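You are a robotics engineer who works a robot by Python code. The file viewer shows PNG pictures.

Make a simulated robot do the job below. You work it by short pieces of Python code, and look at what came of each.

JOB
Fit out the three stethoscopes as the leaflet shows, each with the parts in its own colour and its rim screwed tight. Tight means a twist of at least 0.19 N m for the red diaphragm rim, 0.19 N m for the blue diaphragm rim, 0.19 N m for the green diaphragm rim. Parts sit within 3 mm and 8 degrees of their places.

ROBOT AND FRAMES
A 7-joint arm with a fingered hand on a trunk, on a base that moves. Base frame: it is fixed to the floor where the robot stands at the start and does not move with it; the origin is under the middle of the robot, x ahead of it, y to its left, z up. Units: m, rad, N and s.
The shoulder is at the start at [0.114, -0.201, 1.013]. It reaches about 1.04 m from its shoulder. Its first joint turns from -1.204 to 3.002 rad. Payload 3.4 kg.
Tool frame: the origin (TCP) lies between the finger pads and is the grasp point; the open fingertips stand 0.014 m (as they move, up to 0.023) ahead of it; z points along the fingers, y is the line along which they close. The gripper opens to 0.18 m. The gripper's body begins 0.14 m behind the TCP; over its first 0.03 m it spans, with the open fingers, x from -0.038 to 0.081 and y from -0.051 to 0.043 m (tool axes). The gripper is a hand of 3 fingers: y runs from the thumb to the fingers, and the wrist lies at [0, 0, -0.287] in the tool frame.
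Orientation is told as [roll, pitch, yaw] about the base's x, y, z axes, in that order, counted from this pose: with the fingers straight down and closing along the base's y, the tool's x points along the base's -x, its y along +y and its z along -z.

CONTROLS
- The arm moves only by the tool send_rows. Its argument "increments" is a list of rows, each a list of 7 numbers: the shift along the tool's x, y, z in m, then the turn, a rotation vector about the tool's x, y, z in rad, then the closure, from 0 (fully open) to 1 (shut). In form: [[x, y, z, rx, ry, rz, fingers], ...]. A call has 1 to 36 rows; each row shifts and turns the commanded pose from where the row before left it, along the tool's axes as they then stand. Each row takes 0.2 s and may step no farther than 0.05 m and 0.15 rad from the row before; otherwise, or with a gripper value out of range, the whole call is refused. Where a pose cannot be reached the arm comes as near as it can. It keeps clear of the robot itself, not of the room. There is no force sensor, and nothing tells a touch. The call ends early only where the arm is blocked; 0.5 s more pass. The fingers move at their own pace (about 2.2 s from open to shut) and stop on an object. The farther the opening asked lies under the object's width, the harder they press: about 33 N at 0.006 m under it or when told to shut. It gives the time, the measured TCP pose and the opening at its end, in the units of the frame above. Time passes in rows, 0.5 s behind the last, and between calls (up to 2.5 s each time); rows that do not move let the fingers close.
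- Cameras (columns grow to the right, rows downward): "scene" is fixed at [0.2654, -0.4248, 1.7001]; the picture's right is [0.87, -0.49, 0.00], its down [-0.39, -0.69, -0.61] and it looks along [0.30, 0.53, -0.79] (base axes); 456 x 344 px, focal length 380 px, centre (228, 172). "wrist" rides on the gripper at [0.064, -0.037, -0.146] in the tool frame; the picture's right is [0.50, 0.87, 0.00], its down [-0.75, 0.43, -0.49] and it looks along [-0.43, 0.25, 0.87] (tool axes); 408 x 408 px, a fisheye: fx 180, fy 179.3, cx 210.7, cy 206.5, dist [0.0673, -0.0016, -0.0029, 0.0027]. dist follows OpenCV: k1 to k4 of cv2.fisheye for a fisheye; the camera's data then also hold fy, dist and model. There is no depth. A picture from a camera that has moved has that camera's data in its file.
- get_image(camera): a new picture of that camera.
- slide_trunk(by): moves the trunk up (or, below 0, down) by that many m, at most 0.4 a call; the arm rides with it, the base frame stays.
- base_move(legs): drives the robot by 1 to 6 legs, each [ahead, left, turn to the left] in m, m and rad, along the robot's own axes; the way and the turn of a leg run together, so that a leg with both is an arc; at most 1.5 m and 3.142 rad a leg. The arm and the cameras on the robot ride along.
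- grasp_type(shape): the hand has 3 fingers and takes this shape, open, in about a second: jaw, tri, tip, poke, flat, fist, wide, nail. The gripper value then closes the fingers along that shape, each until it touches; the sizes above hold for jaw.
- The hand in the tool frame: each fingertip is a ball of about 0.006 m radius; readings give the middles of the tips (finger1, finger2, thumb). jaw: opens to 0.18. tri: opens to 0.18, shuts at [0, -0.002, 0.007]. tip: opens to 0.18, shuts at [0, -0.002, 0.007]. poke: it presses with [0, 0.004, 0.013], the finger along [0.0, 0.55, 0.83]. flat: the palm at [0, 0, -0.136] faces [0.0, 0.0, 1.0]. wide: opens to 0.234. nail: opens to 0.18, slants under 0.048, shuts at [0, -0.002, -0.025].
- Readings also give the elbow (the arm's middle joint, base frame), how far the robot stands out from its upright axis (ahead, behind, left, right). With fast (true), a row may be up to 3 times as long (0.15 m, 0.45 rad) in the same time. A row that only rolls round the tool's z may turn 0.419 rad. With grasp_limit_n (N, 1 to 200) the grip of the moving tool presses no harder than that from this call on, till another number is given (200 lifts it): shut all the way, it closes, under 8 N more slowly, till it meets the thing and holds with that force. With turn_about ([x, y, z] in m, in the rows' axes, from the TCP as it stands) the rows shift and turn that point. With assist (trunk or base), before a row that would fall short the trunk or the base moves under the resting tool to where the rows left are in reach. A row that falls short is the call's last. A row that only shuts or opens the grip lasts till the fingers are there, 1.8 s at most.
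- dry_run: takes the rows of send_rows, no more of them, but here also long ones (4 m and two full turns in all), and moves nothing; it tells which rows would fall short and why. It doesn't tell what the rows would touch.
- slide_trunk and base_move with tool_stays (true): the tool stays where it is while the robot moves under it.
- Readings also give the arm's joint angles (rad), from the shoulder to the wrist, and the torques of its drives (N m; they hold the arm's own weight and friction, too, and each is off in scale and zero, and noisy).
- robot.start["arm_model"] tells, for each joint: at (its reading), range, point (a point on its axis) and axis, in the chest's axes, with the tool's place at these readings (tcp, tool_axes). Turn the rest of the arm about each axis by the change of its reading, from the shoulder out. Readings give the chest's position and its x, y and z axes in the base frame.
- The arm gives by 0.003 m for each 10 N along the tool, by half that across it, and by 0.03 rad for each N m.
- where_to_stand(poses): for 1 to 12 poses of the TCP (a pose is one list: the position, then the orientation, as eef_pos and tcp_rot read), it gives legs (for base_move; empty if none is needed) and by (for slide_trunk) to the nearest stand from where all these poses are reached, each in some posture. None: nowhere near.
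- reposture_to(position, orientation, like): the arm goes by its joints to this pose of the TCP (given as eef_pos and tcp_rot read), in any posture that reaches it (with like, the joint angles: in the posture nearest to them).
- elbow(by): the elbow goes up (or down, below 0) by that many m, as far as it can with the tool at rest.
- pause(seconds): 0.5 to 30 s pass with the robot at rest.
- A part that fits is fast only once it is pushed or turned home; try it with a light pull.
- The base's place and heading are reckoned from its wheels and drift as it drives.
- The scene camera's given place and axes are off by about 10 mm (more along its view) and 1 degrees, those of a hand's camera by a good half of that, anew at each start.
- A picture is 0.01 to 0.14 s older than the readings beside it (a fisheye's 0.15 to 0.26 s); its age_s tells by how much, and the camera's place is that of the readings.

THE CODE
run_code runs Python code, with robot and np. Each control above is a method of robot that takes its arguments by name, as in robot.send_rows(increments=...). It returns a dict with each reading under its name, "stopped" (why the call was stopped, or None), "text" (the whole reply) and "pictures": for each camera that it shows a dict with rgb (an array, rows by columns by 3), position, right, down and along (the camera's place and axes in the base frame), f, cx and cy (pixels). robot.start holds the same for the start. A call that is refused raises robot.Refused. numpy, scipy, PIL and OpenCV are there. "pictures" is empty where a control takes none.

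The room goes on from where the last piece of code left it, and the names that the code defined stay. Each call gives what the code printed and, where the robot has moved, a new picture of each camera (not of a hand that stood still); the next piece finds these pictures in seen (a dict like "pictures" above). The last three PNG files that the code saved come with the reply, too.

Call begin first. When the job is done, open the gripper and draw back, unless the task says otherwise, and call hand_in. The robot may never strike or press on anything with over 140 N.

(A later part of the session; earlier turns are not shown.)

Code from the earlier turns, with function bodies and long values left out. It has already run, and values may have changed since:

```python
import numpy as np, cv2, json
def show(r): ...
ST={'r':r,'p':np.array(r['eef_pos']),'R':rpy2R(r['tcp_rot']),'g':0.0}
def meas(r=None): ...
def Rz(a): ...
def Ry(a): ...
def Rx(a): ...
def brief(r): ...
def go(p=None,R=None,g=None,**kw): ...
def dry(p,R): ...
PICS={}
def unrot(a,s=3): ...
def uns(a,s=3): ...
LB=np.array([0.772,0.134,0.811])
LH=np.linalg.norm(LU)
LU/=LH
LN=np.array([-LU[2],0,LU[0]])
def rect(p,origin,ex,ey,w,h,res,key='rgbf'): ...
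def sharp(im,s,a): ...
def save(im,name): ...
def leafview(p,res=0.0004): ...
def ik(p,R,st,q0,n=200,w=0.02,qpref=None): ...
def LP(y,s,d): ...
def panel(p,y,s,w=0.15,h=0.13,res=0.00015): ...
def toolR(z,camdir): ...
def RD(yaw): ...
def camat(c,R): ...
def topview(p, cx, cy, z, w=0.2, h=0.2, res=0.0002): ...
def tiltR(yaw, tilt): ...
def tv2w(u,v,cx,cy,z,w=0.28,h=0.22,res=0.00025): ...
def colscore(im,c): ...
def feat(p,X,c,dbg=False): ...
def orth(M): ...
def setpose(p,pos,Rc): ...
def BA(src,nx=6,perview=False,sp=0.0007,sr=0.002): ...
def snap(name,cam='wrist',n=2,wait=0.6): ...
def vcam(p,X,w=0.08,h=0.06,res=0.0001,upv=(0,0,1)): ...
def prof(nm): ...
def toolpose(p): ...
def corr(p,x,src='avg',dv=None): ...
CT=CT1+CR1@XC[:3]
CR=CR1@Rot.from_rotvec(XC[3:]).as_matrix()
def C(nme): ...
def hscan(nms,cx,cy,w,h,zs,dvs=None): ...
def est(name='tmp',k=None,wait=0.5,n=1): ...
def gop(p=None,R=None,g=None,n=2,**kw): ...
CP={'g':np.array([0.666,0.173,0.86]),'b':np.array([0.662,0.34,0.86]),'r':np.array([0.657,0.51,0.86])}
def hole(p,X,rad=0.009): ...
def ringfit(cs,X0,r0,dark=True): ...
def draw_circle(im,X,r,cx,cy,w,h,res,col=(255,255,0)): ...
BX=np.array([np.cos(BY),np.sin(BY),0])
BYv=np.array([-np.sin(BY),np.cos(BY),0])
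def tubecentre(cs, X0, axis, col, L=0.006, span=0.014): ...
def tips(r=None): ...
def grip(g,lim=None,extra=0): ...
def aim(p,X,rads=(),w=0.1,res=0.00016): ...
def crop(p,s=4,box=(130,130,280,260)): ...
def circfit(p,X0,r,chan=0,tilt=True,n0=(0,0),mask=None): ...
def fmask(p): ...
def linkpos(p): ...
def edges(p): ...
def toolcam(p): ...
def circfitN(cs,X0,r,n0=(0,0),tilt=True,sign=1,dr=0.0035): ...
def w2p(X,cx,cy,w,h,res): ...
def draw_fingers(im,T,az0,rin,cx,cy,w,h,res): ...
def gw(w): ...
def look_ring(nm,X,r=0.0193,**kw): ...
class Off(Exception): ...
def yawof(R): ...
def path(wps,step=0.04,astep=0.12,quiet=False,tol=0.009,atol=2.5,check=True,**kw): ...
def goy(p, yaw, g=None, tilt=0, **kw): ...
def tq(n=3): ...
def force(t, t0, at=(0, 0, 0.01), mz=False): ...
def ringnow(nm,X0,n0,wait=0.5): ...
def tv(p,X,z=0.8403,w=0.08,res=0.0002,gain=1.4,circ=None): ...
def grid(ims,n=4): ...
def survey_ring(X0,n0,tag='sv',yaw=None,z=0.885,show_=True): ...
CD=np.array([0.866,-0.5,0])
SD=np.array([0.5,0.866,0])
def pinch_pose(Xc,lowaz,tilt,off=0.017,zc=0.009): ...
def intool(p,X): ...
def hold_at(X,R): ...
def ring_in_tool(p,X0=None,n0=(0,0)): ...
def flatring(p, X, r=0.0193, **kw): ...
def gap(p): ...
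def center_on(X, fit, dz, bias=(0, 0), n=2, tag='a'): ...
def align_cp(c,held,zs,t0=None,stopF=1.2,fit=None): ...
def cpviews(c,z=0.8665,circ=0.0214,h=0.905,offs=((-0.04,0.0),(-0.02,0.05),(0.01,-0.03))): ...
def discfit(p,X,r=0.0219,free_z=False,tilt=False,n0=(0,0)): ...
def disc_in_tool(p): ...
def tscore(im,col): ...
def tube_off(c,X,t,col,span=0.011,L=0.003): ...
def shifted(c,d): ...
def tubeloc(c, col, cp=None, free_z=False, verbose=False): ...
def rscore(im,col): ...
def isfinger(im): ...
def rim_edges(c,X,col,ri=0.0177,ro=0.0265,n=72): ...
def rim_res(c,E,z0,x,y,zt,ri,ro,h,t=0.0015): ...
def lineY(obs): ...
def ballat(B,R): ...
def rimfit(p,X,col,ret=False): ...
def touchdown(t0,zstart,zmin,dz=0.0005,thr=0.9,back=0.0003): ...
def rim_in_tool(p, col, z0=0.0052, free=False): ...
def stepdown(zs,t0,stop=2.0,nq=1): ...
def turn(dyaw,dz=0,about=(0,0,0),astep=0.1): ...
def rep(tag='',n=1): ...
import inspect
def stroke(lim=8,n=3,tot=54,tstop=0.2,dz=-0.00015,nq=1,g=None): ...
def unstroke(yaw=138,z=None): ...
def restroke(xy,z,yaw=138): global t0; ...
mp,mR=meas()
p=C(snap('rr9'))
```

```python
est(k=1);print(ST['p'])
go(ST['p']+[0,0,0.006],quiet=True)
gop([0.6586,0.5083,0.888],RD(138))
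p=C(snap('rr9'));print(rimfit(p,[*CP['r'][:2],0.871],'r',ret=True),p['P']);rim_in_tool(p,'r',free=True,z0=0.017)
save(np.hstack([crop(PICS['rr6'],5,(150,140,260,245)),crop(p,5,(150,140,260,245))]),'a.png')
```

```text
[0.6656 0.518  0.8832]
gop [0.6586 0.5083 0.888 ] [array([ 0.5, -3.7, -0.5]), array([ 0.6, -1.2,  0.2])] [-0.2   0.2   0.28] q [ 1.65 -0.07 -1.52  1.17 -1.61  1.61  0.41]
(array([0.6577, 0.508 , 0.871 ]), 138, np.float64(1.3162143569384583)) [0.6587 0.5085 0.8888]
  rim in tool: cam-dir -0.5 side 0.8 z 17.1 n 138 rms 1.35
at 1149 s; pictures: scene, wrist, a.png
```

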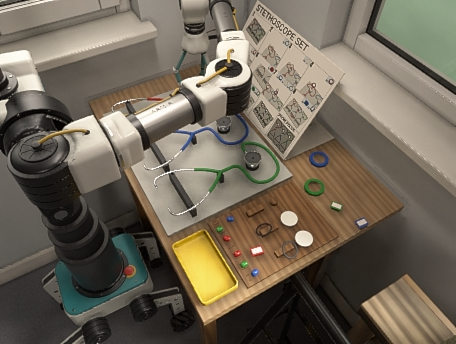

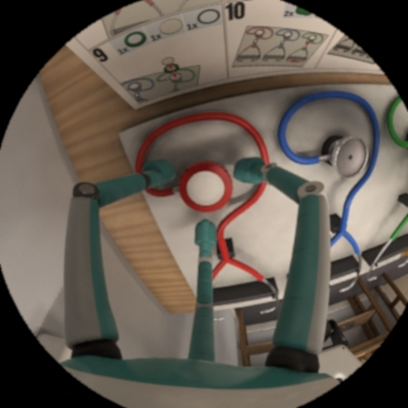

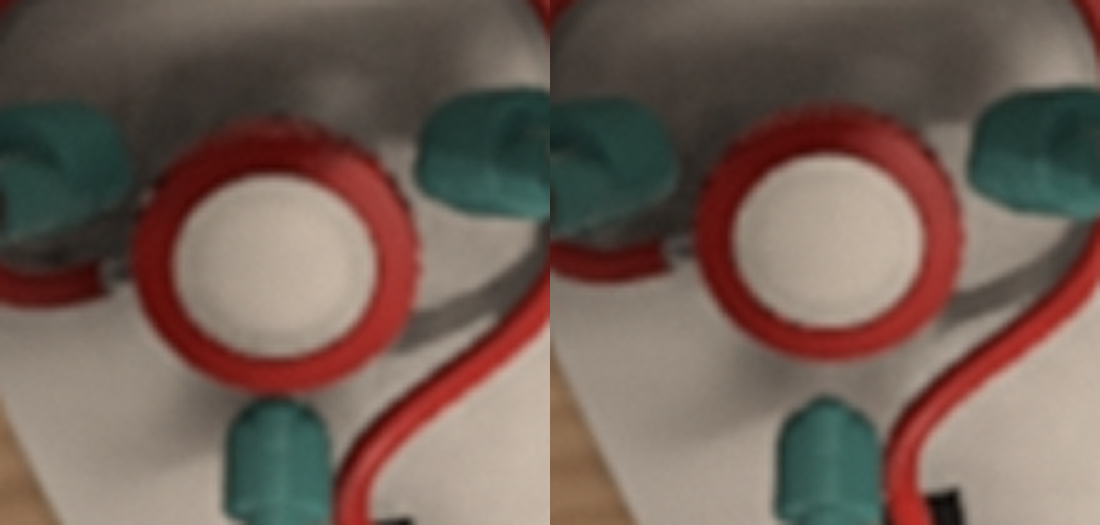

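```python
gop([0.6583,0.5082,0.8737],RD(136),step=0.004)
p=C(snap('rr10'));print(rimfit(p,[*CP['r'][:2],0.871],'r',ret=True),p['P'])
t0=tq(6)
grip(gw(48),13);F,t7=rep('grip',4)
if F[2]<4:
  for i in range(10):
    turn(-2.0);F,t7=rep('t',4)
    if t7>0.27 or F[2]>5: break
```

```text
gop [0.6583 0.5082 0.8737] [array([ 0.7, -0.1,  0.6]), array([-0. , -0.1, -0.7])] [0.01 0.38 0.12] q [ 1.64 -0.08 -1.53  1.17 -1.62  1.6   0.45]
(array([0.6585, 0.5082, 0.871 ]), 133, np.float64(1.3790311924938268)) [0.6595 0.5078 0.8744]
  grip yaw 136.0 lag -0.61 z cmd 0.8737 meas 0.8736 F [ 1.4 -0.5 -0.7] t7 0.003 w 52.1
  t yaw 134.0 lag -0.10 z cmd 0.8737 meas 0.8735 F [ 1.6 -1.  -0.5] t7 0.028 w 51.8
  t yaw 132.0 lag -0.05 z cmd 0.8737 meas 0.8735 F [-0.6 -1.6 -0.6] t7 0.021 w 51.8
  t yaw 130.0 lag -0.05 z cmd 0.8737 meas 0.8735 F [ 1.3 -1.8 -0.3] t7 0.046 w 51.8
  t yaw 128.0 lag -0.06 z cmd 0.8737 meas 0.8735 F [-1.1 -2.2 -0.6] t7 0.031 w 52.3
  t yaw 126.0 lag -0.06 z cmd 0.8737 meas 0.8734 F [-0.9 -0.3 -0.7] t7 0.036 w 52.4
  t yaw 124.0 lag -0.18 z cmd 0.8737 meas 0.8734 F [-1.9 -1.9 -0.8] t7 0.043 w 52.3
  t yaw 122.0 lag -0.08 z cmd 0.8737 meas 0.8733 F [-1.9 -1.8 -0.8] t7 0.058 w 52.7
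  t yaw 120.0 lag 0.09 z cmd 0.8737 meas 0.8733 F [-1.2 -0.3 -0.8] t7 0.081 w 52.7
  t yaw 118.0 lag -0.03 z cmd 0.8737 meas 0.8736 F [ 0.4 -2.6 -3.1] t7 0.101 w 52.1
  t yaw 116.0 lag 0.08 z cmd 0.8737 meas 0.8739 F [ 0.4 -2.7 -4.5] t7 0.128 w 52.1
at 1186 s; pictures: scene, wrist
```

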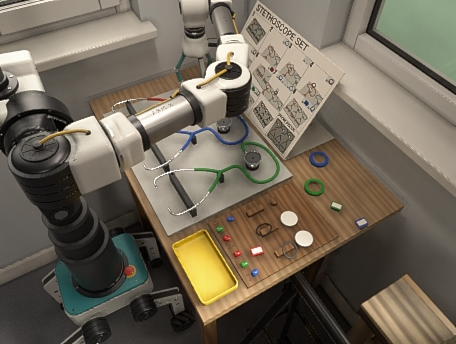

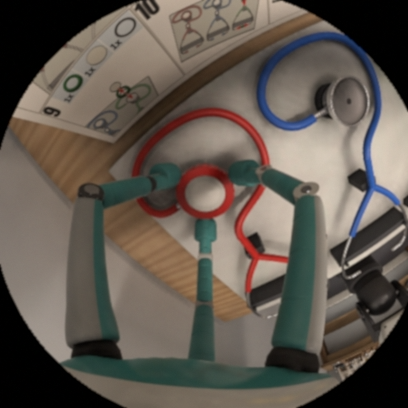

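```python
for i in range(14):
    turn(-2.0);F,t7=rep('t',4)
    if t7>0.28 or F[2]>5: break
```

```text
t yaw 114.0 lag 0.08 z cmd 0.8737 meas 0.8740 F [ 1.9 -1.6 -3.5] t7 0.131 w 52.8
  t yaw 112.0 lag 0.13 z cmd 0.8737 meas 0.8741 F [ 0.9 -2.8 -3.4] t7 0.171 w 52.0
  t yaw 110.0 lag 0.24 z cmd 0.8737 meas 0.8740 F [ 0.7 -3.4 -3.4] t7 0.201 w 52.7
  t yaw 108.0 lag 0.23 z cmd 0.8737 meas 0.8743 F [-1.2 -0.7 -5.5] t7 0.226 w 52.4
  t yaw 106.0 lag 0.23 z cmd 0.8737 meas 0.8741 F [ 1.1 -1.1 -3.6] t7 0.238 w 52.8
  t yaw 104.0 lag 0.22 z cmd 0.8737 meas 0.8740 F [ 0.8 -2.6 -3.2] t7 0.261 w 52.5
  t yaw 102.0 lag 0.10 z cmd 0.8737 meas 0.8741 F [-0.6 -0.5 -3.3] t7 0.291 w 52.6
at 1205 s; pictures: scene, wrist
```

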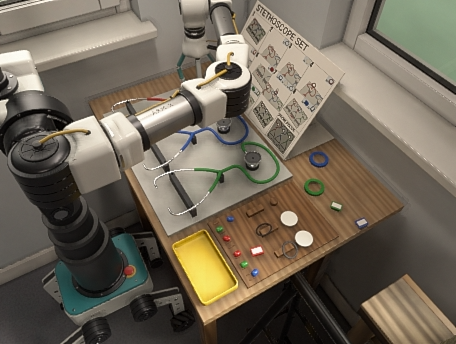

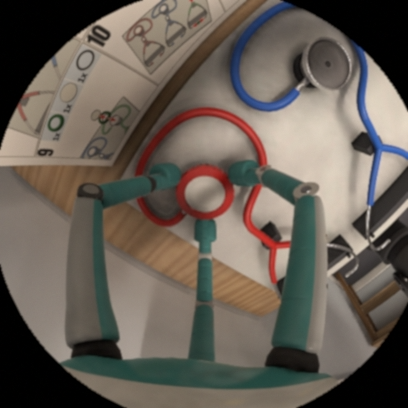

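```python
rep('held',6)
grip(gw(63));print(tips());rep('open',6)
go([*ST['p'][:2],0.905],quiet=True,step=0.006)
p=C(snap('rr11'));print(rimfit(p,[*CP['r'][:2],0.871],'r',ret=True),p['P'])
save(crop(p,5,(150,110,260,215)),'a.png')
for k in ['l12','l12b','l12c','l11']: print(k,PICS[k]['position'])
print([k for k in PICS])
```

```text
held yaw 102.0 lag 0.10 z cmd 0.8737 meas 0.8740 F [-0.9 -0.4 -3.4] t7 0.287 w 53.1
w 0.0636 r [38.5 36.8 37.6] z [7.  6.9 7.5]
  open yaw 102.0 lag -0.36 z cmd 0.8737 meas 0.8753 F [ 0.   0.  -0.1] t7 -0.003 w 63.2
(array([0.6584, 0.5085, 0.871 ]), 137, np.float64(1.2796440535188771)) [0.6589 0.5089 0.9051]
l12 [0.7155 0.1644 0.935 ]
l12b [0.7166 0.1371 0.9311]
l12c [0.7177 0.1895 0.9305]
l11 [0.7177 0.2538 0.9295]
['a1', 'l1', 'shut', 'l5', 'l6', 'l7', 'l8', 'l4', 'l3', 'l2', 'l12', 'l12b', 'l12c', 'l11', 'l10', 'p1', 'p2', 'p3', 'c0', 'c1', 'c2', 'c3', 'c4', 'c5', 'c6', 'c7', 'c8', 'c9', 'c10', 'c11', 't1', 't2', 't3', 't3b', 't4', 'jaw50', 'jaw70', 'jaw80', 'jaw90', 'tip50', 'tip70', 'tip80', 'tip90', 'nail50', 'nail70', 'nail80', 'nail90', 's1g', 's2g', 's1b', 's2b', 's1r', 's2r', 'o1', 'o2', 'o3', 'pj72', 'pj90', 'pn76', 'pn90', 'e0', 'e1', 'e2', 'e3', 'e4', 'e5', 'e6', 'e7', 'e8', 'e9', 'e10', 'e11', 'e12', 'tmp', 'tt858', 'tt853', 'tt851', 'tt849', 'tt848', 'tt847', 'tt846', 'tt845', 'tt844', 'tt843', 'tt842', 'tt841', 'tt840', 'tt839', 'hg0', 'hg1', 'hg2', 'hg3', 'hg4', 'hb0', 'hb1', 'hb2', 'hb3', 'hb4', 'hr0', 'hr1', 'hr2', 'hr3', 'hr4', 'pf877', 'pf875', 'pf873', 'pf871', 'pf869', 'g1a', 'g1b', 'g1c', 'g1d', 'g1e', 'pg881', 'pg880', 'pg879', 'pg878', 'pg876', 'pg873', 'pg870', 'pg867', 'gk0', 'gk1', 'gk2', 'gk3', 'g3a', 'g3b', 'dmg', 'gq0', 'gq1', 'gq2', 'gq3', 'gq4', 'pn854', 'pn852', 'pn850', 'pn848', 'pn845', 'pn842', 'poke0', 'poke1',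 'pk', 'sv0', 'sv1', 'sv2', 'sw0', 'sw1', 'sw2', 'a', 'b', 'c', 'cv', 'rm0', 'rm1', 'rm2', 'rm3', 'rm4', 'rr1', 'rr2', 'rr3', 'rr4', 'rr5', 'rr6', 'rr7', 'rr9', 'rr10', 'rr11']
at 1215 s; pictures: scene, wrist, a.png
```

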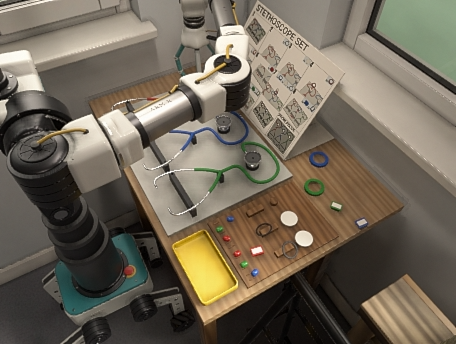

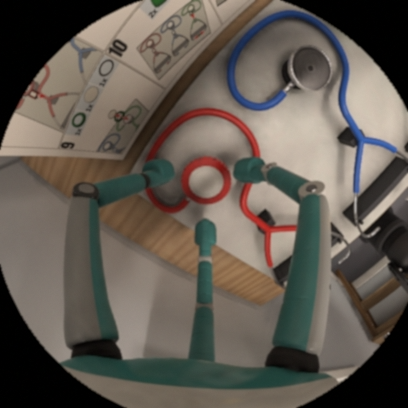

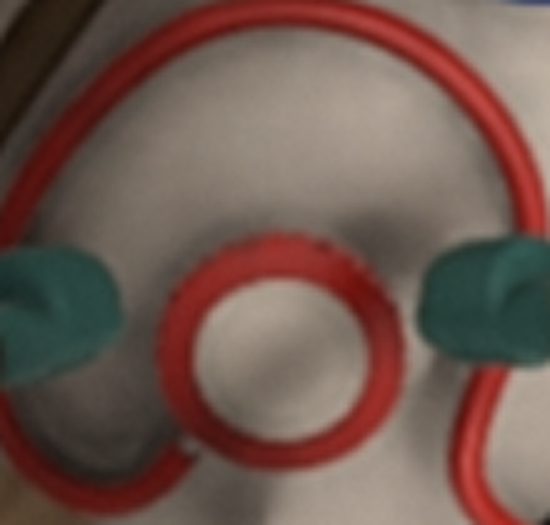

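```python
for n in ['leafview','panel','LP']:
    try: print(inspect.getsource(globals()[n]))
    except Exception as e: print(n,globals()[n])
print(LB,LU,LH,LN)
ims=[]
for k in ['l12','l12b','l12c']:
    p=C(k);X=p['position']+p['along']*0.15
    # intersect with the leaflet plane
    s=((LB-p['position'])@LN)/(p['along']@LN);X=p['position']+s*p['along'];print(k,s,X,(X-LB)@LU,(X-LB)@LH)
save(PICS['l12']['rgbf'],'a.png')
```

```text
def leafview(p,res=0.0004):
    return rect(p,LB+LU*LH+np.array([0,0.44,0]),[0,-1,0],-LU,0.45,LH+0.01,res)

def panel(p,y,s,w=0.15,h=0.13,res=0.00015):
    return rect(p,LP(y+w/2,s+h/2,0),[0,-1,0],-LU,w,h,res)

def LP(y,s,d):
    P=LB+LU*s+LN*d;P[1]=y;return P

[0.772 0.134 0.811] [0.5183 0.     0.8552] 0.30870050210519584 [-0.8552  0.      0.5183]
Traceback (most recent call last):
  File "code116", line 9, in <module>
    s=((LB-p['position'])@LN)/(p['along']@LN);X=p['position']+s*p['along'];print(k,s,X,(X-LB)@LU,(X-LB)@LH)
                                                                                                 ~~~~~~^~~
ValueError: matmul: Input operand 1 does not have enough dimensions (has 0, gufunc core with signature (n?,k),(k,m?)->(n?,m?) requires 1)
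at 1215 s; pictures: none, as the robot has not moved
```

```python
ims=[]
for k in ['l12','l12b','l12c']:
    p=C(k)
    s=((LB-p['position'])@LN)/(p['along']@LN);X=p['position']+s*p['along'];print(k,s,X,(X-LB)@LU)
    ims.append(sharp(panel(p,0.195,0.055,w=0.13,h=0.12,res=0.00015),5,1.0))
save(np.hstack(ims[:2]),'a.png')
```

```text
l12 0.28676030920320744 [0.8027 0.4237 0.8617] 0.05928257437272106
l12b 0.27934186590270027 [0.8014 0.3901 0.8595] 0.056710747881386976
l12c 0.27989480352584556 [0.8017 0.4424 0.86  ] 0.05734992810509142
at 1215 s; pictures: a.png
```

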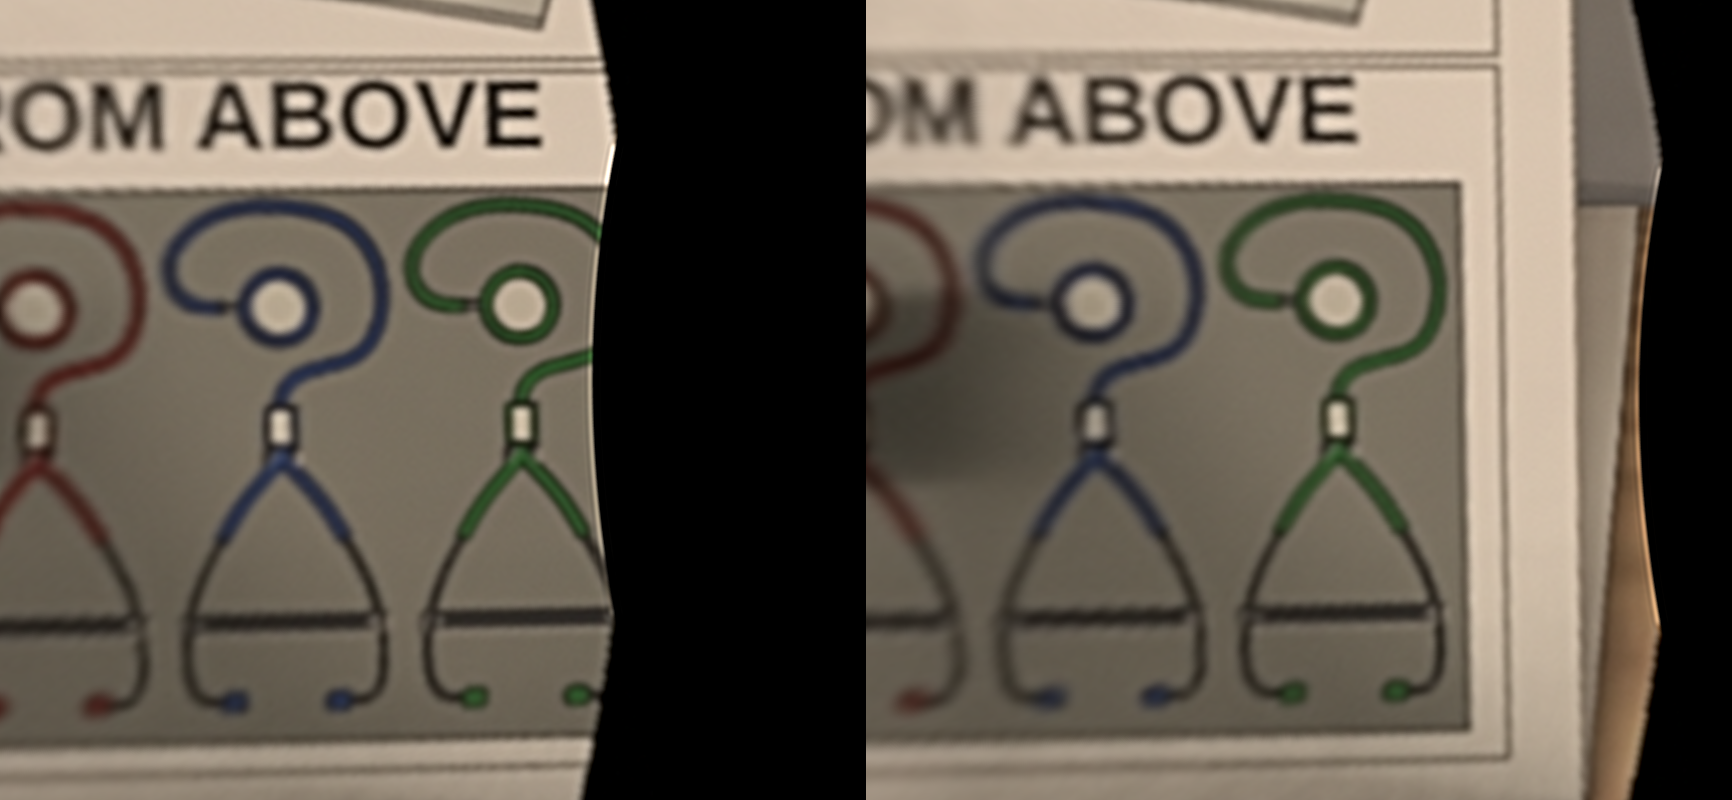

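```python
TG={'r':np.array([0.5378,-0.069,0.8414]),'g':np.array([0.796,-0.053,0.834]),'b':np.array([0.821,-0.126,0.834])}
def best(X,n=8,maxang=75):
    out=[]
    for k,p in PICS.items():
        if p['rgb'].shape[0]!=408: continue
        d=X-p['position'];D=np.linalg.norm(d);a=np.degrees(np.arccos(d@p['along']/D))
        if a<maxang: out.append((round(D,3),k,round(a),round(np.degrees(np.arcsin(-d[2]/D))),round(np.degrees(np.arctan2(d[1],d[0])))))
    return sorted(out)[:n]
b=best(TG['r'],12,62);print(b)
ims=[]
for D,k,*_ in b:
    im=np.clip(sharp(vcam(C(k),TG['r']-[0,0,0.005],0.06,0.05,0.00015),6,0.8)*1.3,0,255).astype(np.uint8).copy();cv2.putText(im,k,(5,20),0,0.6,(255,255,0),1);ims.append(im)
save(grid(ims,4),'a.png')
print(CT,CR,CD,SD)
```

```text
[(np.float64(0.107), 't1', 35, 54, 170), (np.float64(0.107), 't3', 30, 43, 76), (np.float64(0.107), 't3b', 30, 43, 76), (np.float64(0.129), 't2', 45, 43, -133), (np.float64(0.179), 'e2', 48, 82, -18), (np.float64(0.182), 'gk1', 56, 68, -172), (np.float64(0.182), 'gk2', 55, 67, -74), (np.float64(0.183), 'e3', 44, 77, 90), (np.float64(0.184), 'e4', 39, 66, 116), (np.float64(0.186), 'gq4', 44, 83, 59), (np.float64(0.198), 'gq3', 37, 68, 139), (np.float64(0.2), 'gk3', 46, 53, -83)]
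[ 0.066  -0.0314 -0.1502] [[ 0.4934 -0.7586 -0.4255]
 [ 0.8698  0.4274  0.2466]
 [-0.0052 -0.4918  0.8707]] [ 0.866 -0.5    0.   ] [0.5   0.866 0.   ]
at 1215 s; pictures: a.png
```

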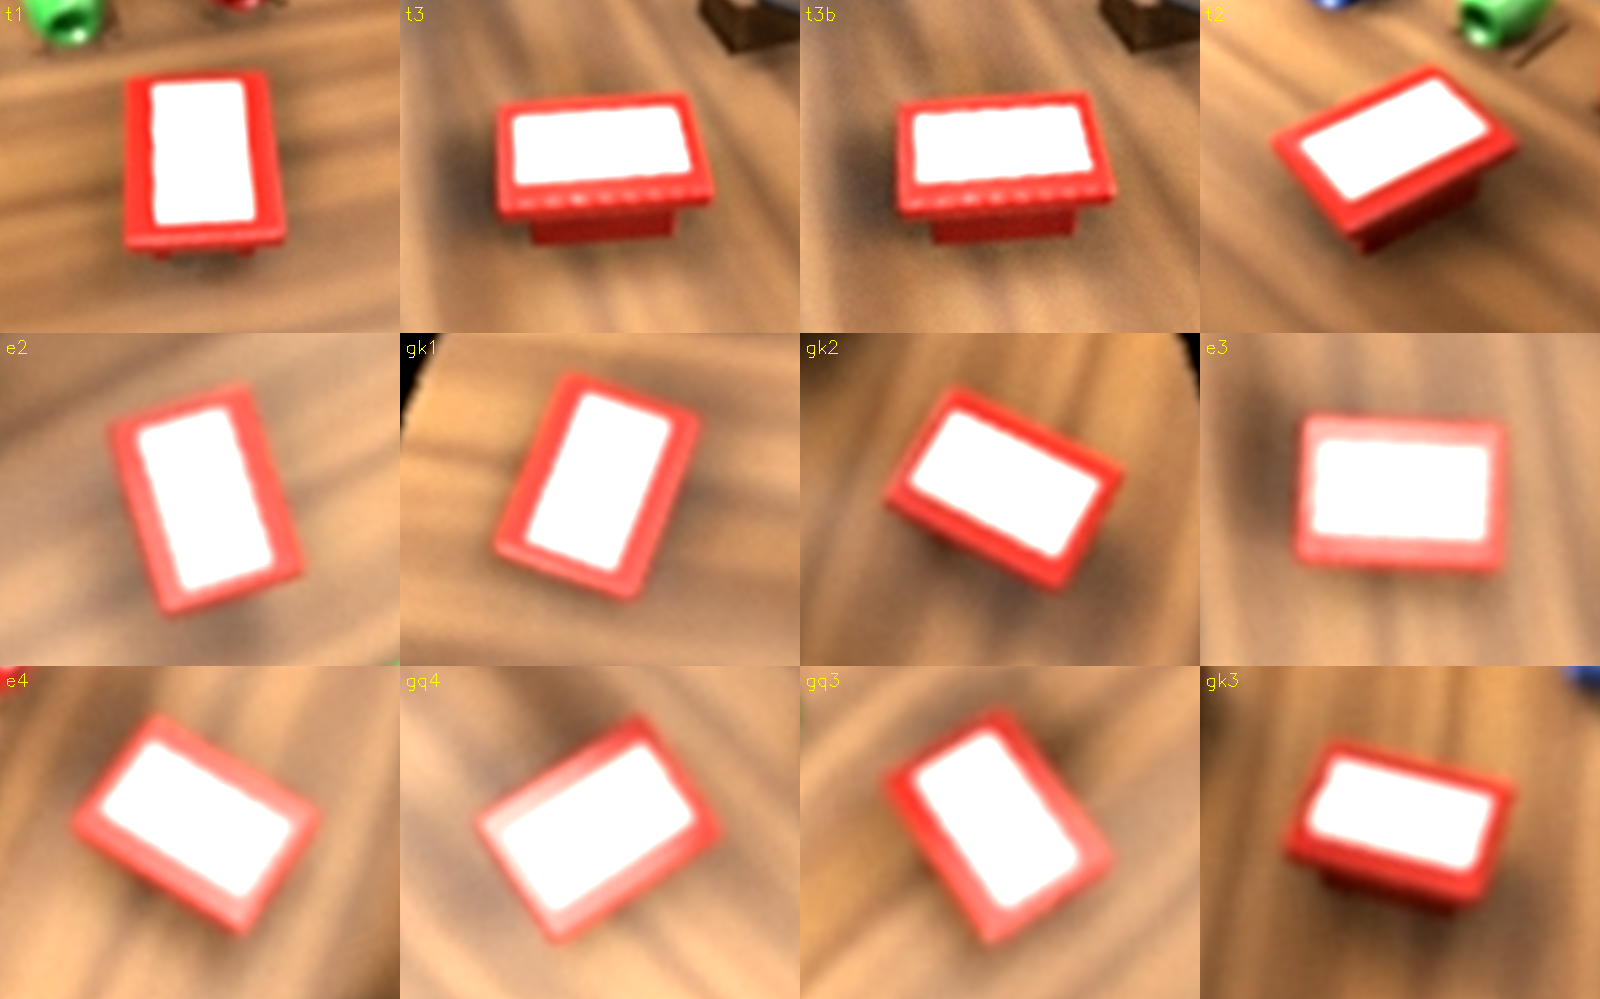

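```python
def onB(c,a,b=0,z=0.866):
    P=CP[c]-BX*a+BYv*b;P=np.array(P);P[2]=z;return P
print(BX,BYv,onB('r',0.083),onB('r',0.272))
go([*ST['p'][:2],0.93],quiet=True)
T_=onB('r',0.083);E_=onB('r',0.272)
poses=[('rt0',T_+[0,0,0.05],92,0),('rt1',T_+[-0.03,-0.03,0.05],2,0),('re0',E_+[0,0.0,0.05],2,0),('re1',E_+[0.03,0.03,0.05],92,0),('re2',E_+[0,0,0.05],182,0),('re3',E_+[0.03,-0.03,0.05],240,0),('rt2',T_+[0,0,0.05],182,0)]
for nm,P,yaw,tl in poses:
    goy(P,yaw,tilt=tl,quiet=True);snap(nm,wait=0.8,n=3);print(nm,np.round(ST['r']['joint angles'],2))
save(grid([tv(C(k),T_,z=0.866,w=0.1,res=0.0002,gain=1.2) for k in ('rt0','rt1','rt2')],3),'a.png')
save(grid([tv(C(k),E_,z=0.866,w=0.15,res=0.0002,gain=1.2) for k in ('re0','re1','re2','re3')],2),'b.png')
```

```text
[0.9995 0.0307 0.    ] [-0.0307  0.9995  0.    ] [0.5752 0.5056 0.866 ] [0.3863 0.4998 0.866 ]
rt0 [ 1.68 -0.05 -1.49  1.43 -1.57  1.66  1.45]
rt1 [ 2.12 -0.03 -1.96  1.62 -1.11  1.2   3.01]
re0 [ 2.64 -0.3  -2.1   1.94 -0.58  0.72  3.02]
re1 [ 2.29 -0.25 -1.93  1.74 -0.97  1.04  1.68]
re2 [ 2.1  -0.17 -1.76  1.86 -1.22  1.22  0.32]
re3 [ 1.97 -0.06 -1.7   1.89 -1.33  1.34 -0.71]
rt2 [ 1.92 -0.07 -1.83  1.43 -1.27  1.35 -0.17]
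at 1241 s; pictures: scene, wrist, a.png, b.png
```

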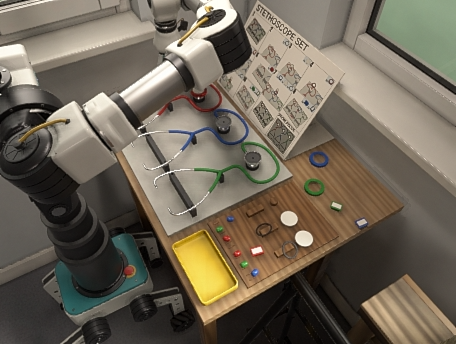

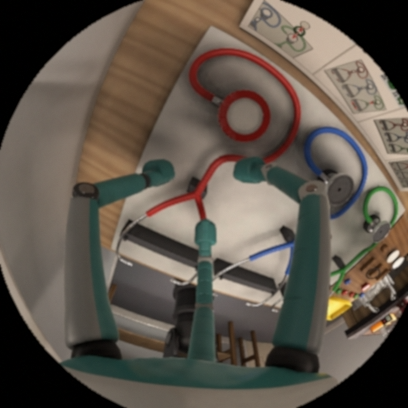

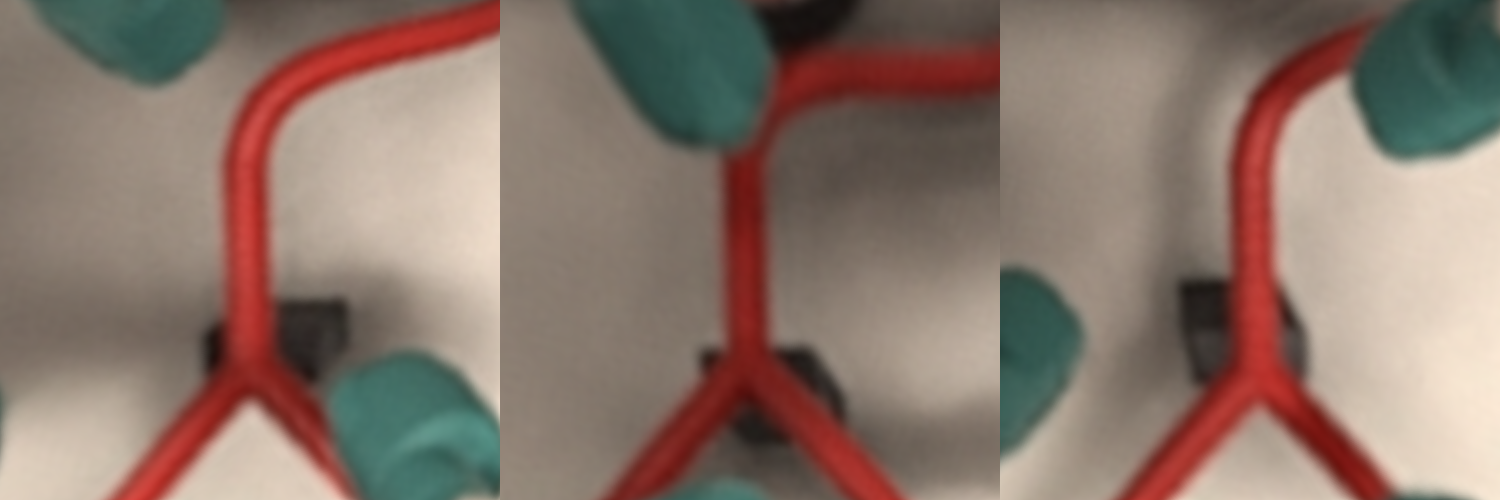

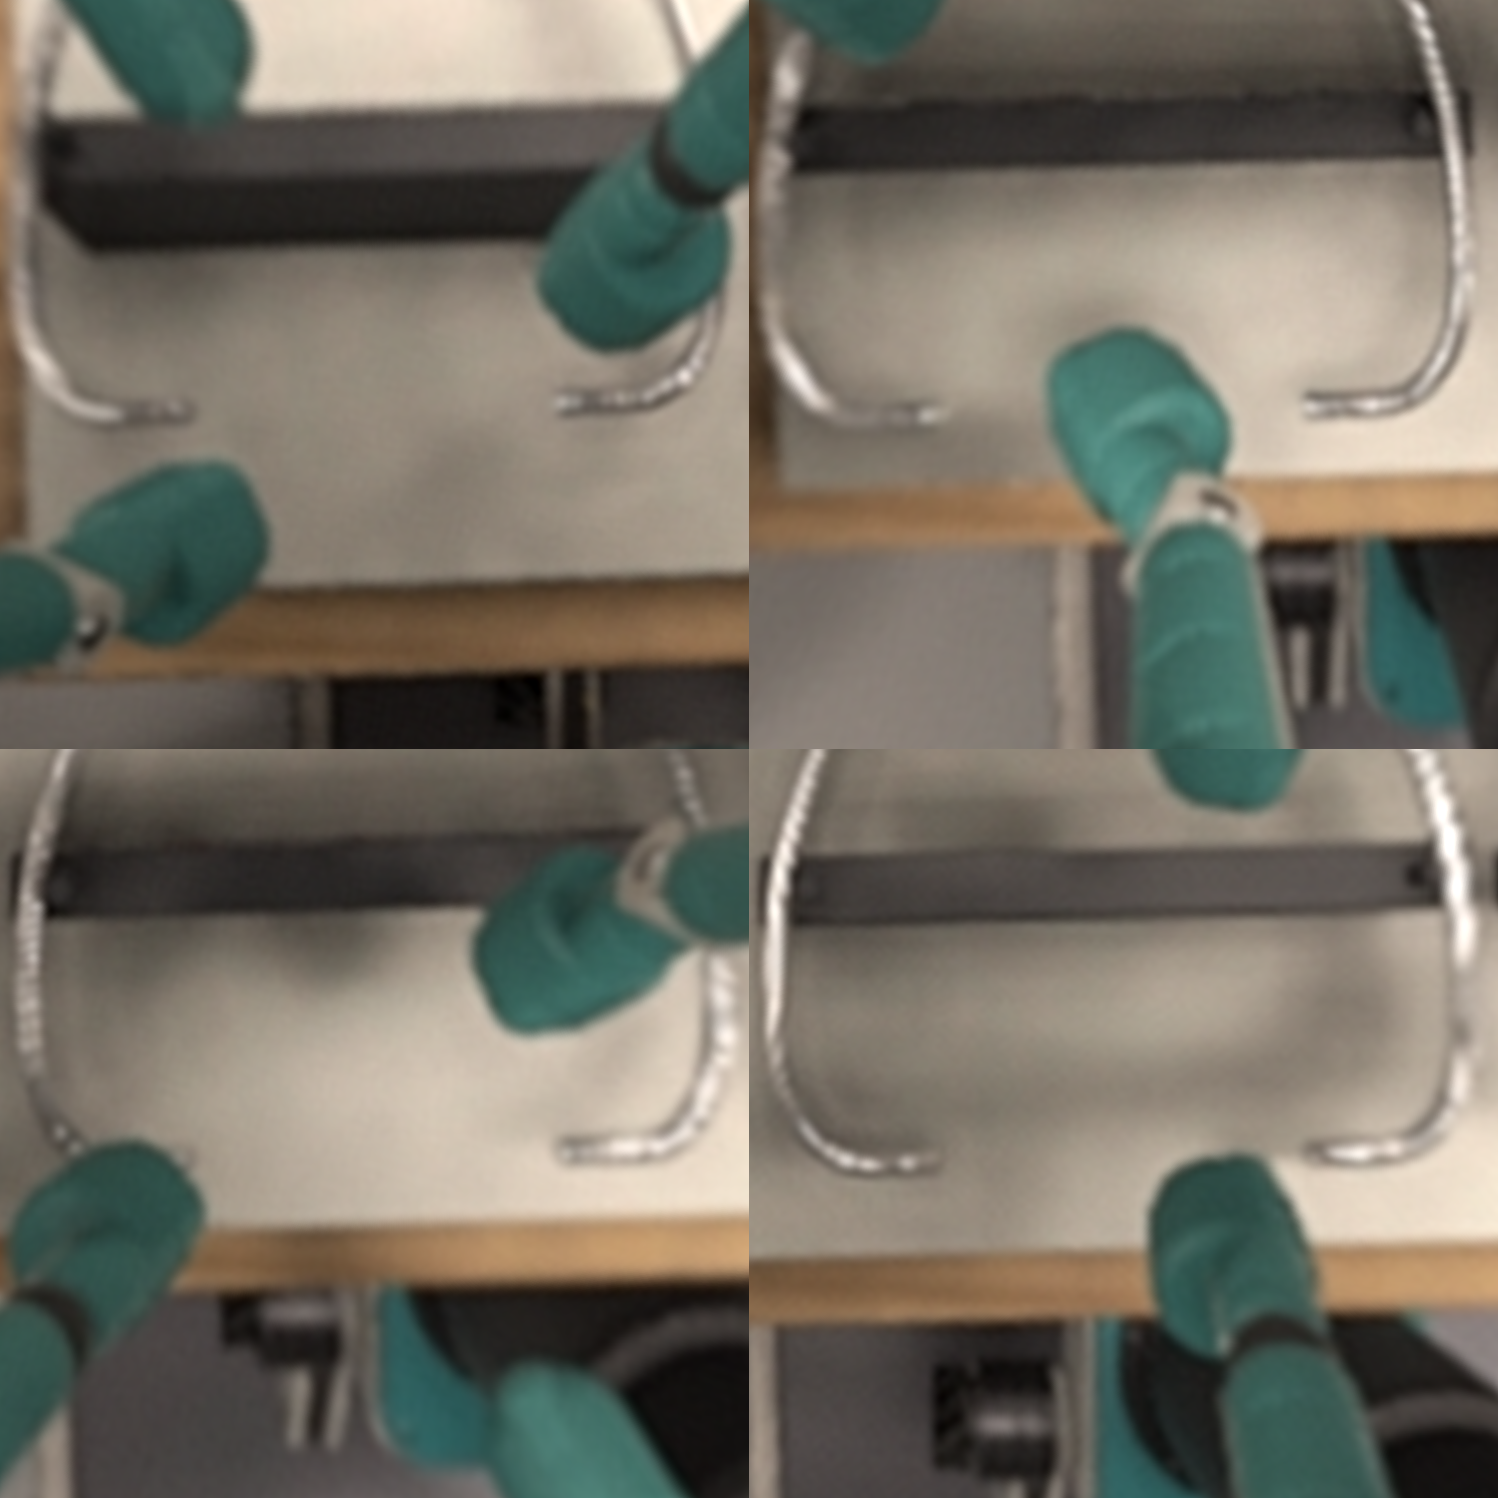

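```python
goy([0.56,0.3,0.95],120,quiet=True)
goy([0.54,-0.06,0.93],80,quiet=True)
poses=[('pa0',[0.53,-0.065,0.885],80,0),('pa1',[0.53,-0.065,0.885],170,0),('pa2',[0.52,0.0,0.885],240,0),('pa3',[0.52,0.0,0.885],120,0),('pa4',[0.54,-0.065,0.885],-10,0)]
for nm,P,yaw,tl in poses:
    goy(P,yaw,tilt=tl,quiet=True);snap(nm,wait=0.8,n=3);print(nm,np.round(ST['r']['joint angles'],2))
save(grid([np.clip(sharp(topview(C(k),0.53,-0.035,0.836,0.22,0.19,0.00025),4,0.8),0,255) for k in ('pa0','pa1','pa2','pa4')],2),'a.png')
```

```text
pa0 [ 2.2   1.49 -2.11  2.09 -1.54  1.56  0.76]
pa1 [ 2.09  1.5  -1.99  2.09 -1.55  1.56 -0.81]
pa2 [ 2.    1.37 -1.93  2.18 -1.54  1.52 -1.82]
pa3 [ 1.87  1.38 -1.83  2.18 -1.57  1.51  0.28]
pa4 [ 1.76  1.48 -1.72  2.05 -1.58  1.53  2.32]
at 1265 s; pictures: scene, wrist, a.png
```

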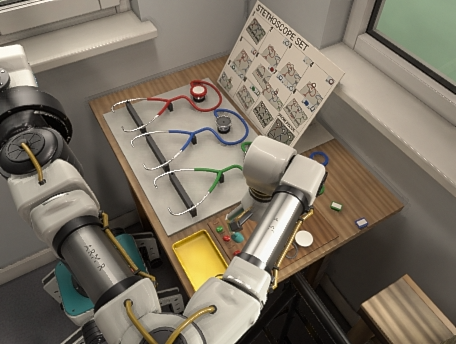

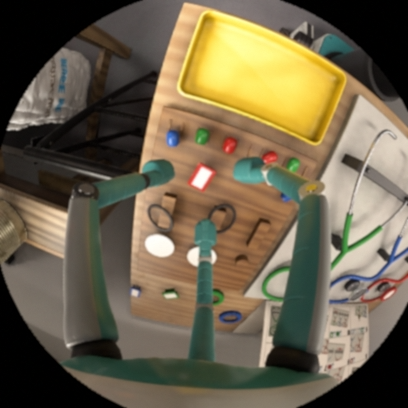

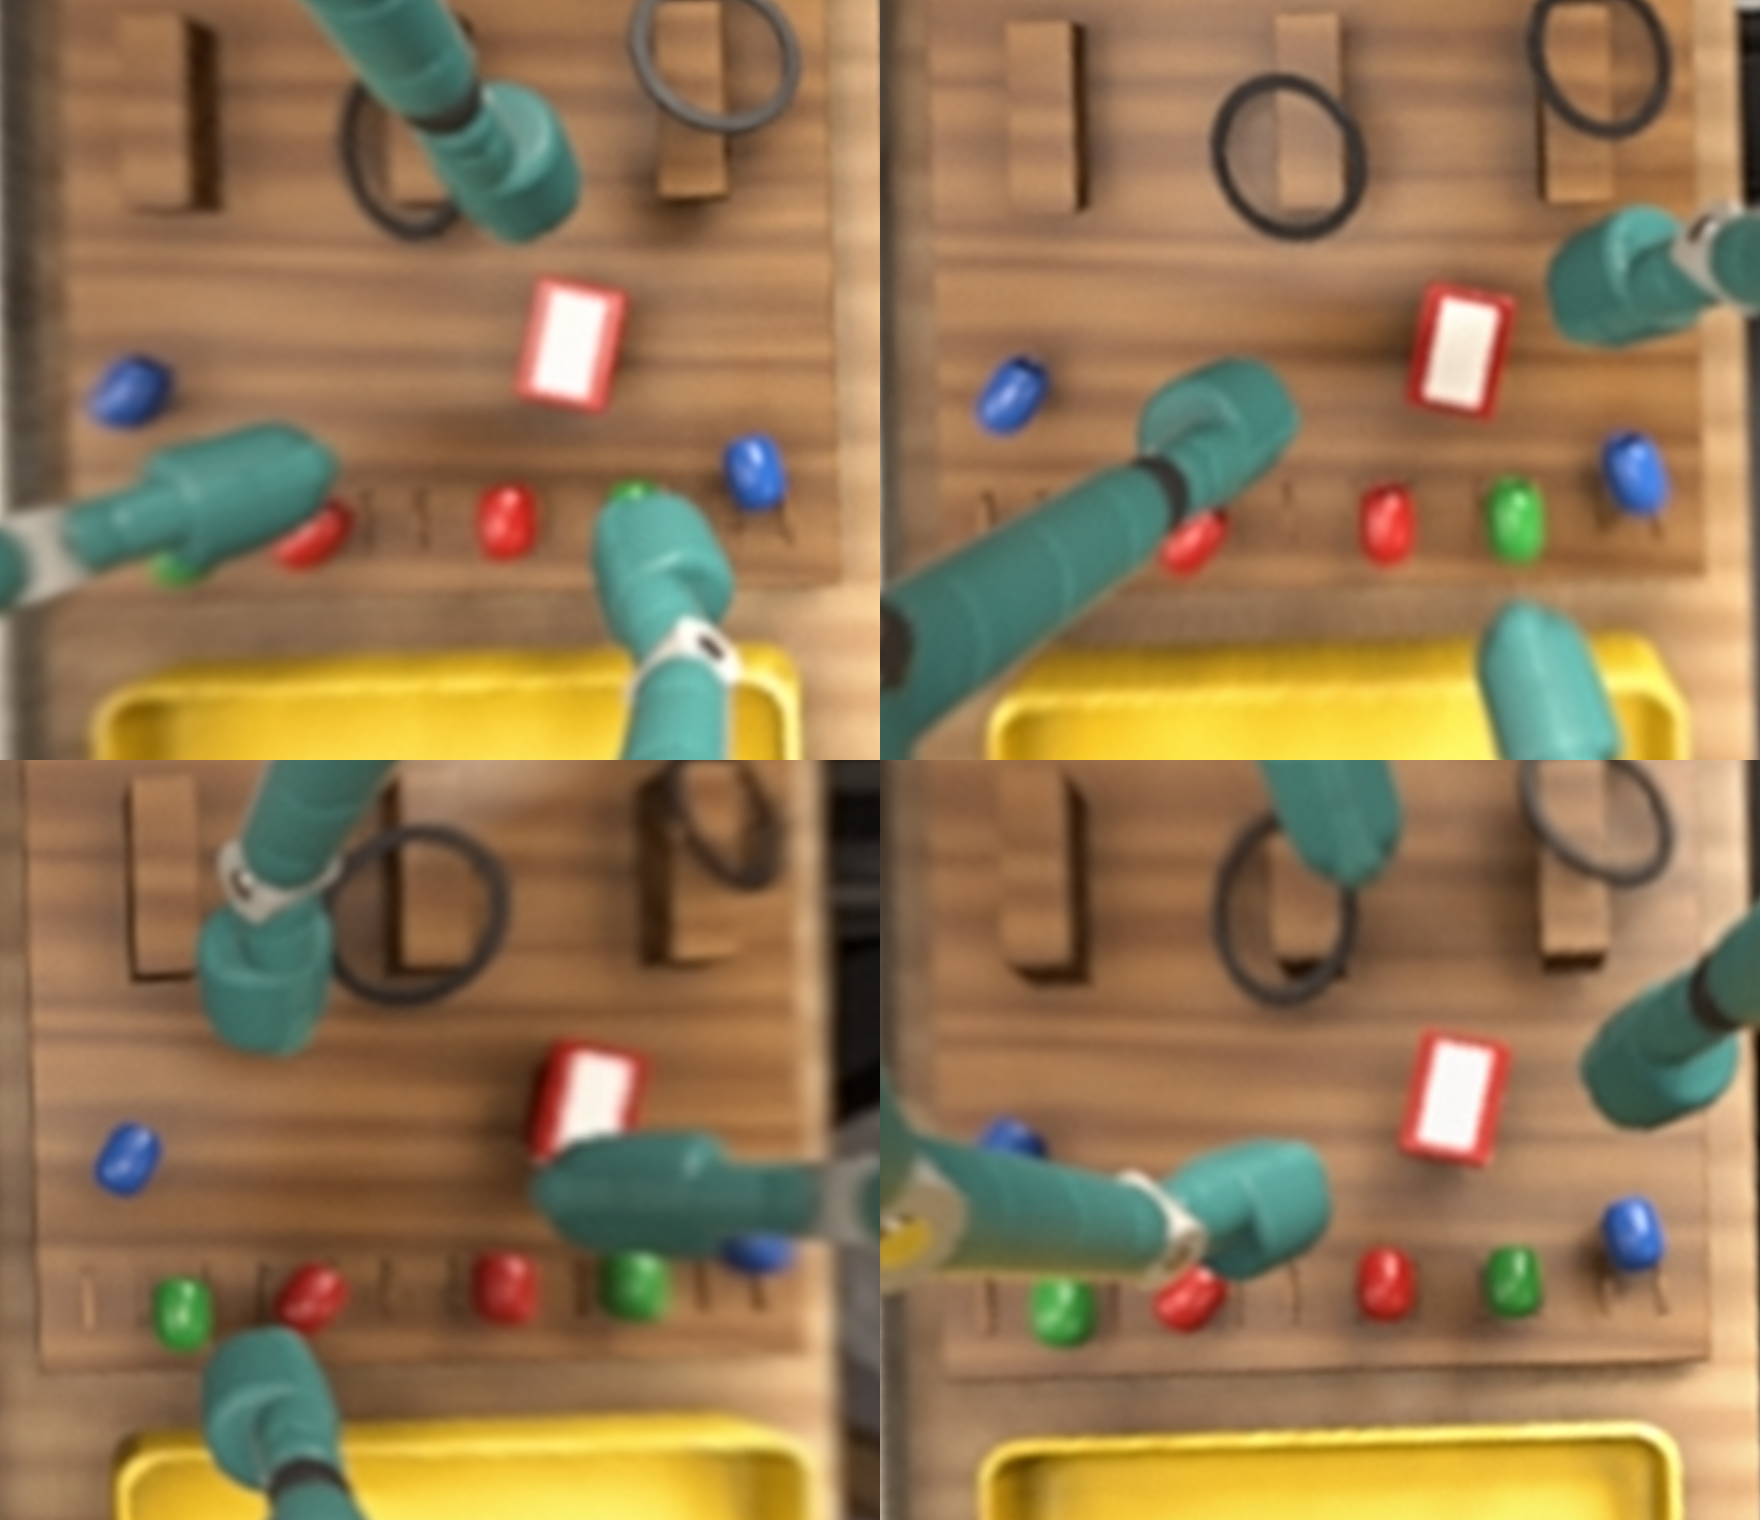

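```python
from scipy import ndimage as ndi
def tagfit(p,X,ret=False,w=0.05,res=0.0002):
    X=np.array(X,float)
    for it in range(2):
        im=topview(p,X[0],X[1],X[2],w,w,res);s=im.min(2);n=s.shape[0];c=n//2
        hi=np.median(s[c-12:c+12,c-12:c+12]);m=s>0.72*hi;lab,_=ndi.label(m);m=lab==lab[c,c]
        ring=ndi.binary_dilation(m,iterations=11)&~ndi.binary_dilation(m,iterations=7);lo=np.median(s[ring])
        m=s>0.5*(hi+lo);lab,_=ndi.label(m);m=ndi.binary_fill_holes(lab==lab[c,c])
        v,u=np.nonzero(m);P=np.c_[X[0]+w/2-(v+.5)*res,X[1]+w/2-(u+.5)*res];X[:2]=P.mean(0)
        ev,evec=np.linalg.eigh(np.cov(P.T));az=(np.degrees(np.arctan2(evec[1,1],evec[0,1]))+90)%180-90
    return (X,az,np.sqrt(12*ev)) if ret else (X,az)
obs=[]
for k in ('pa0','pa1','pa3','pa4','t1','t2','t3'):
    X,az,sz=tagfit(C(k),TG['r'],True);print(k,X,round(az,1),sz);obs.append((C(k),X))
def tri2(obs):
    A=np.zeros((3,3));b=np.zeros(3)
    for p,X in obs:
        d=X-p['position'];d/=np.linalg.norm(d);M=np.eye(3)-np.outer(d,d);A+=M;b+=M@X
    return np.linalg.solve(A,b)
print(tri2(obs),tri2(obs[:4]));print(ST['r']['elbow'])
```

```text
pa0 [ 0.5393 -0.0692  0.8414] -11.7 [0.0134 0.024 ]
pa1 [ 0.5388 -0.0697  0.8414] -10.7 [0.0135 0.0247]
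pa3 [ 0.5376 -0.0705  0.8414] -11.7 [0.0133 0.0241]
pa4 [ 0.5389 -0.0691  0.8414] -12.4 [0.0133 0.0243]
t1 [ 0.5381 -0.0689  0.8414] -12.0 [0.0134 0.0245]
t2 [ 0.5373 -0.0706  0.8414] -11.6 [0.0135 0.0244]
t3 [ 0.5376 -0.0692  0.8414] -11.7 [0.0136 0.0241]
[ 0.5384 -0.0696  0.8423] [ 0.5387 -0.0697  0.8427]
[0.2518, -0.2776, 1.1887]
at 1265 s; pictures: none, as the robot has not moved
```

```python
def azv(a): return np.array([np.cos(np.radians(a)),np.sin(np.radians(a)),0])
TG['r']=np.array([0.5387,-0.0696,0.8423]);yawT=-11.7
grip(gw(38),3)
off=0.0047*azv(yawT+90)
goy(TG['r']+off+[0,0,0.035],yawT,quiet=True)
p=center_on(TG['r']+off,lambda p:tagfit(p,TG['r'])[0]+off,0.0088)
p=C(snap('a'));print(tagfit(p,TG['r'],True),p['P'],yawof(p['R']),tips())
save(crop(p,6,(150,140,260,245)),'a.png')
```

```text
gop [ 0.5397 -0.065   0.8631] [array([-2.6,  2.1,  0.8]), array([ 0.1, -1.3, -0.6])] [ 0.25 -0.06 -0.15] q [ 1.73  1.48 -1.68  2.05 -1.59  1.52  2.34]
  rel TCP mm [ -2.1   0.  -20.5] z err -0.3
  rel TCP mm [  0.5   0.2 -13.8] z err 1.0
  rel TCP mm [-0.4  0.4 -9.6] z err 0.8
(array([ 0.5378, -0.0693,  0.8423]), np.float64(-11.633321035395738), array([0.0132, 0.0241])) [ 0.5392 -0.0651  0.8519] -11.90977229477247 w 0.0367 r [26.  25.7 24.9] z [7.9 7.3 8.6]
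at 1275 s; pictures: scene, wrist, a.png
```

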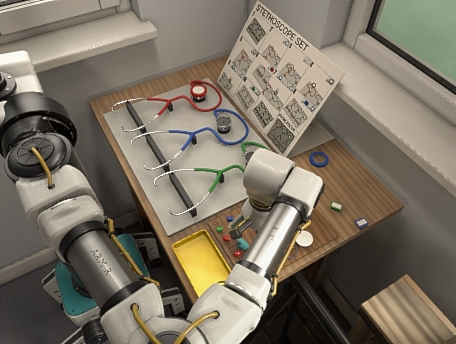

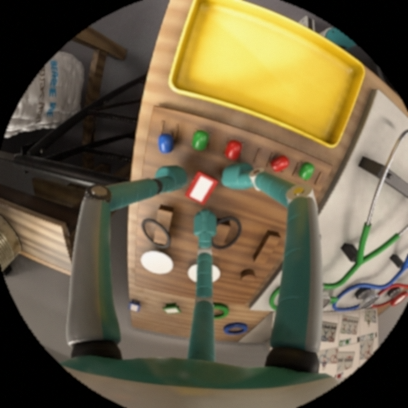

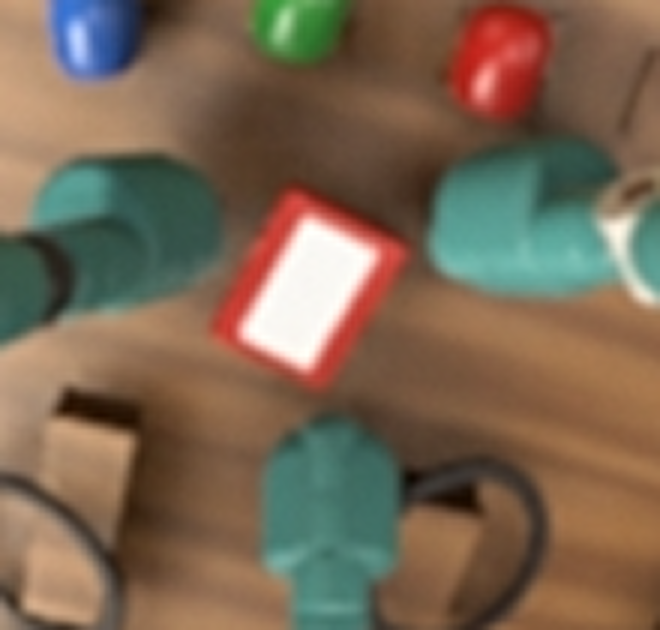

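```python
F_=np.diag([1,-1,-1.])
def flipcam(p): return setpose(p,F_@CT,F_@CR)
def tag_in_tool(p,z=0.0092,yv=0.0047):
    X,az,sz=tagfit(flipcam(p),[0,yv,-z],True);Xt=F_@X
    print('  tag in tool mm',np.round(Xt*1000,1),'az %.1f'%az,'size',np.round(sz*1000,1));return Xt,az
go(ST['p']+[-0.0005,0,-0.0003],quiet=True)
grip(gw(25),2);print(tips())
p=C(snap('a'));tag_in_tool(p);im1=crop(p,6,(150,140,260,245))
go(ST['p']+[0,0,0.008],quiet=True,step=0.003);print(tips())
p=C(snap('b'));tag_in_tool(p)
save(np.hstack([im1,crop(p,6,(150,140,260,245))]),'a.png')
```

```text
w 0.0263 r [20.  21.7 18.1] z [7.7 7.  7.4]
  tag in tool mm [-0.4 -4.1  9.2] az -2.2 size [12.9 23.8]
w 0.0235 r [18.9 17.7 18.3] z [7.7 6.6 8. ]
  tag in tool mm [ 2.8 -5.6  9.2] az -2.6 size [12.2 22.5]
at 1279 s; pictures: scene, wrist, a.png
```

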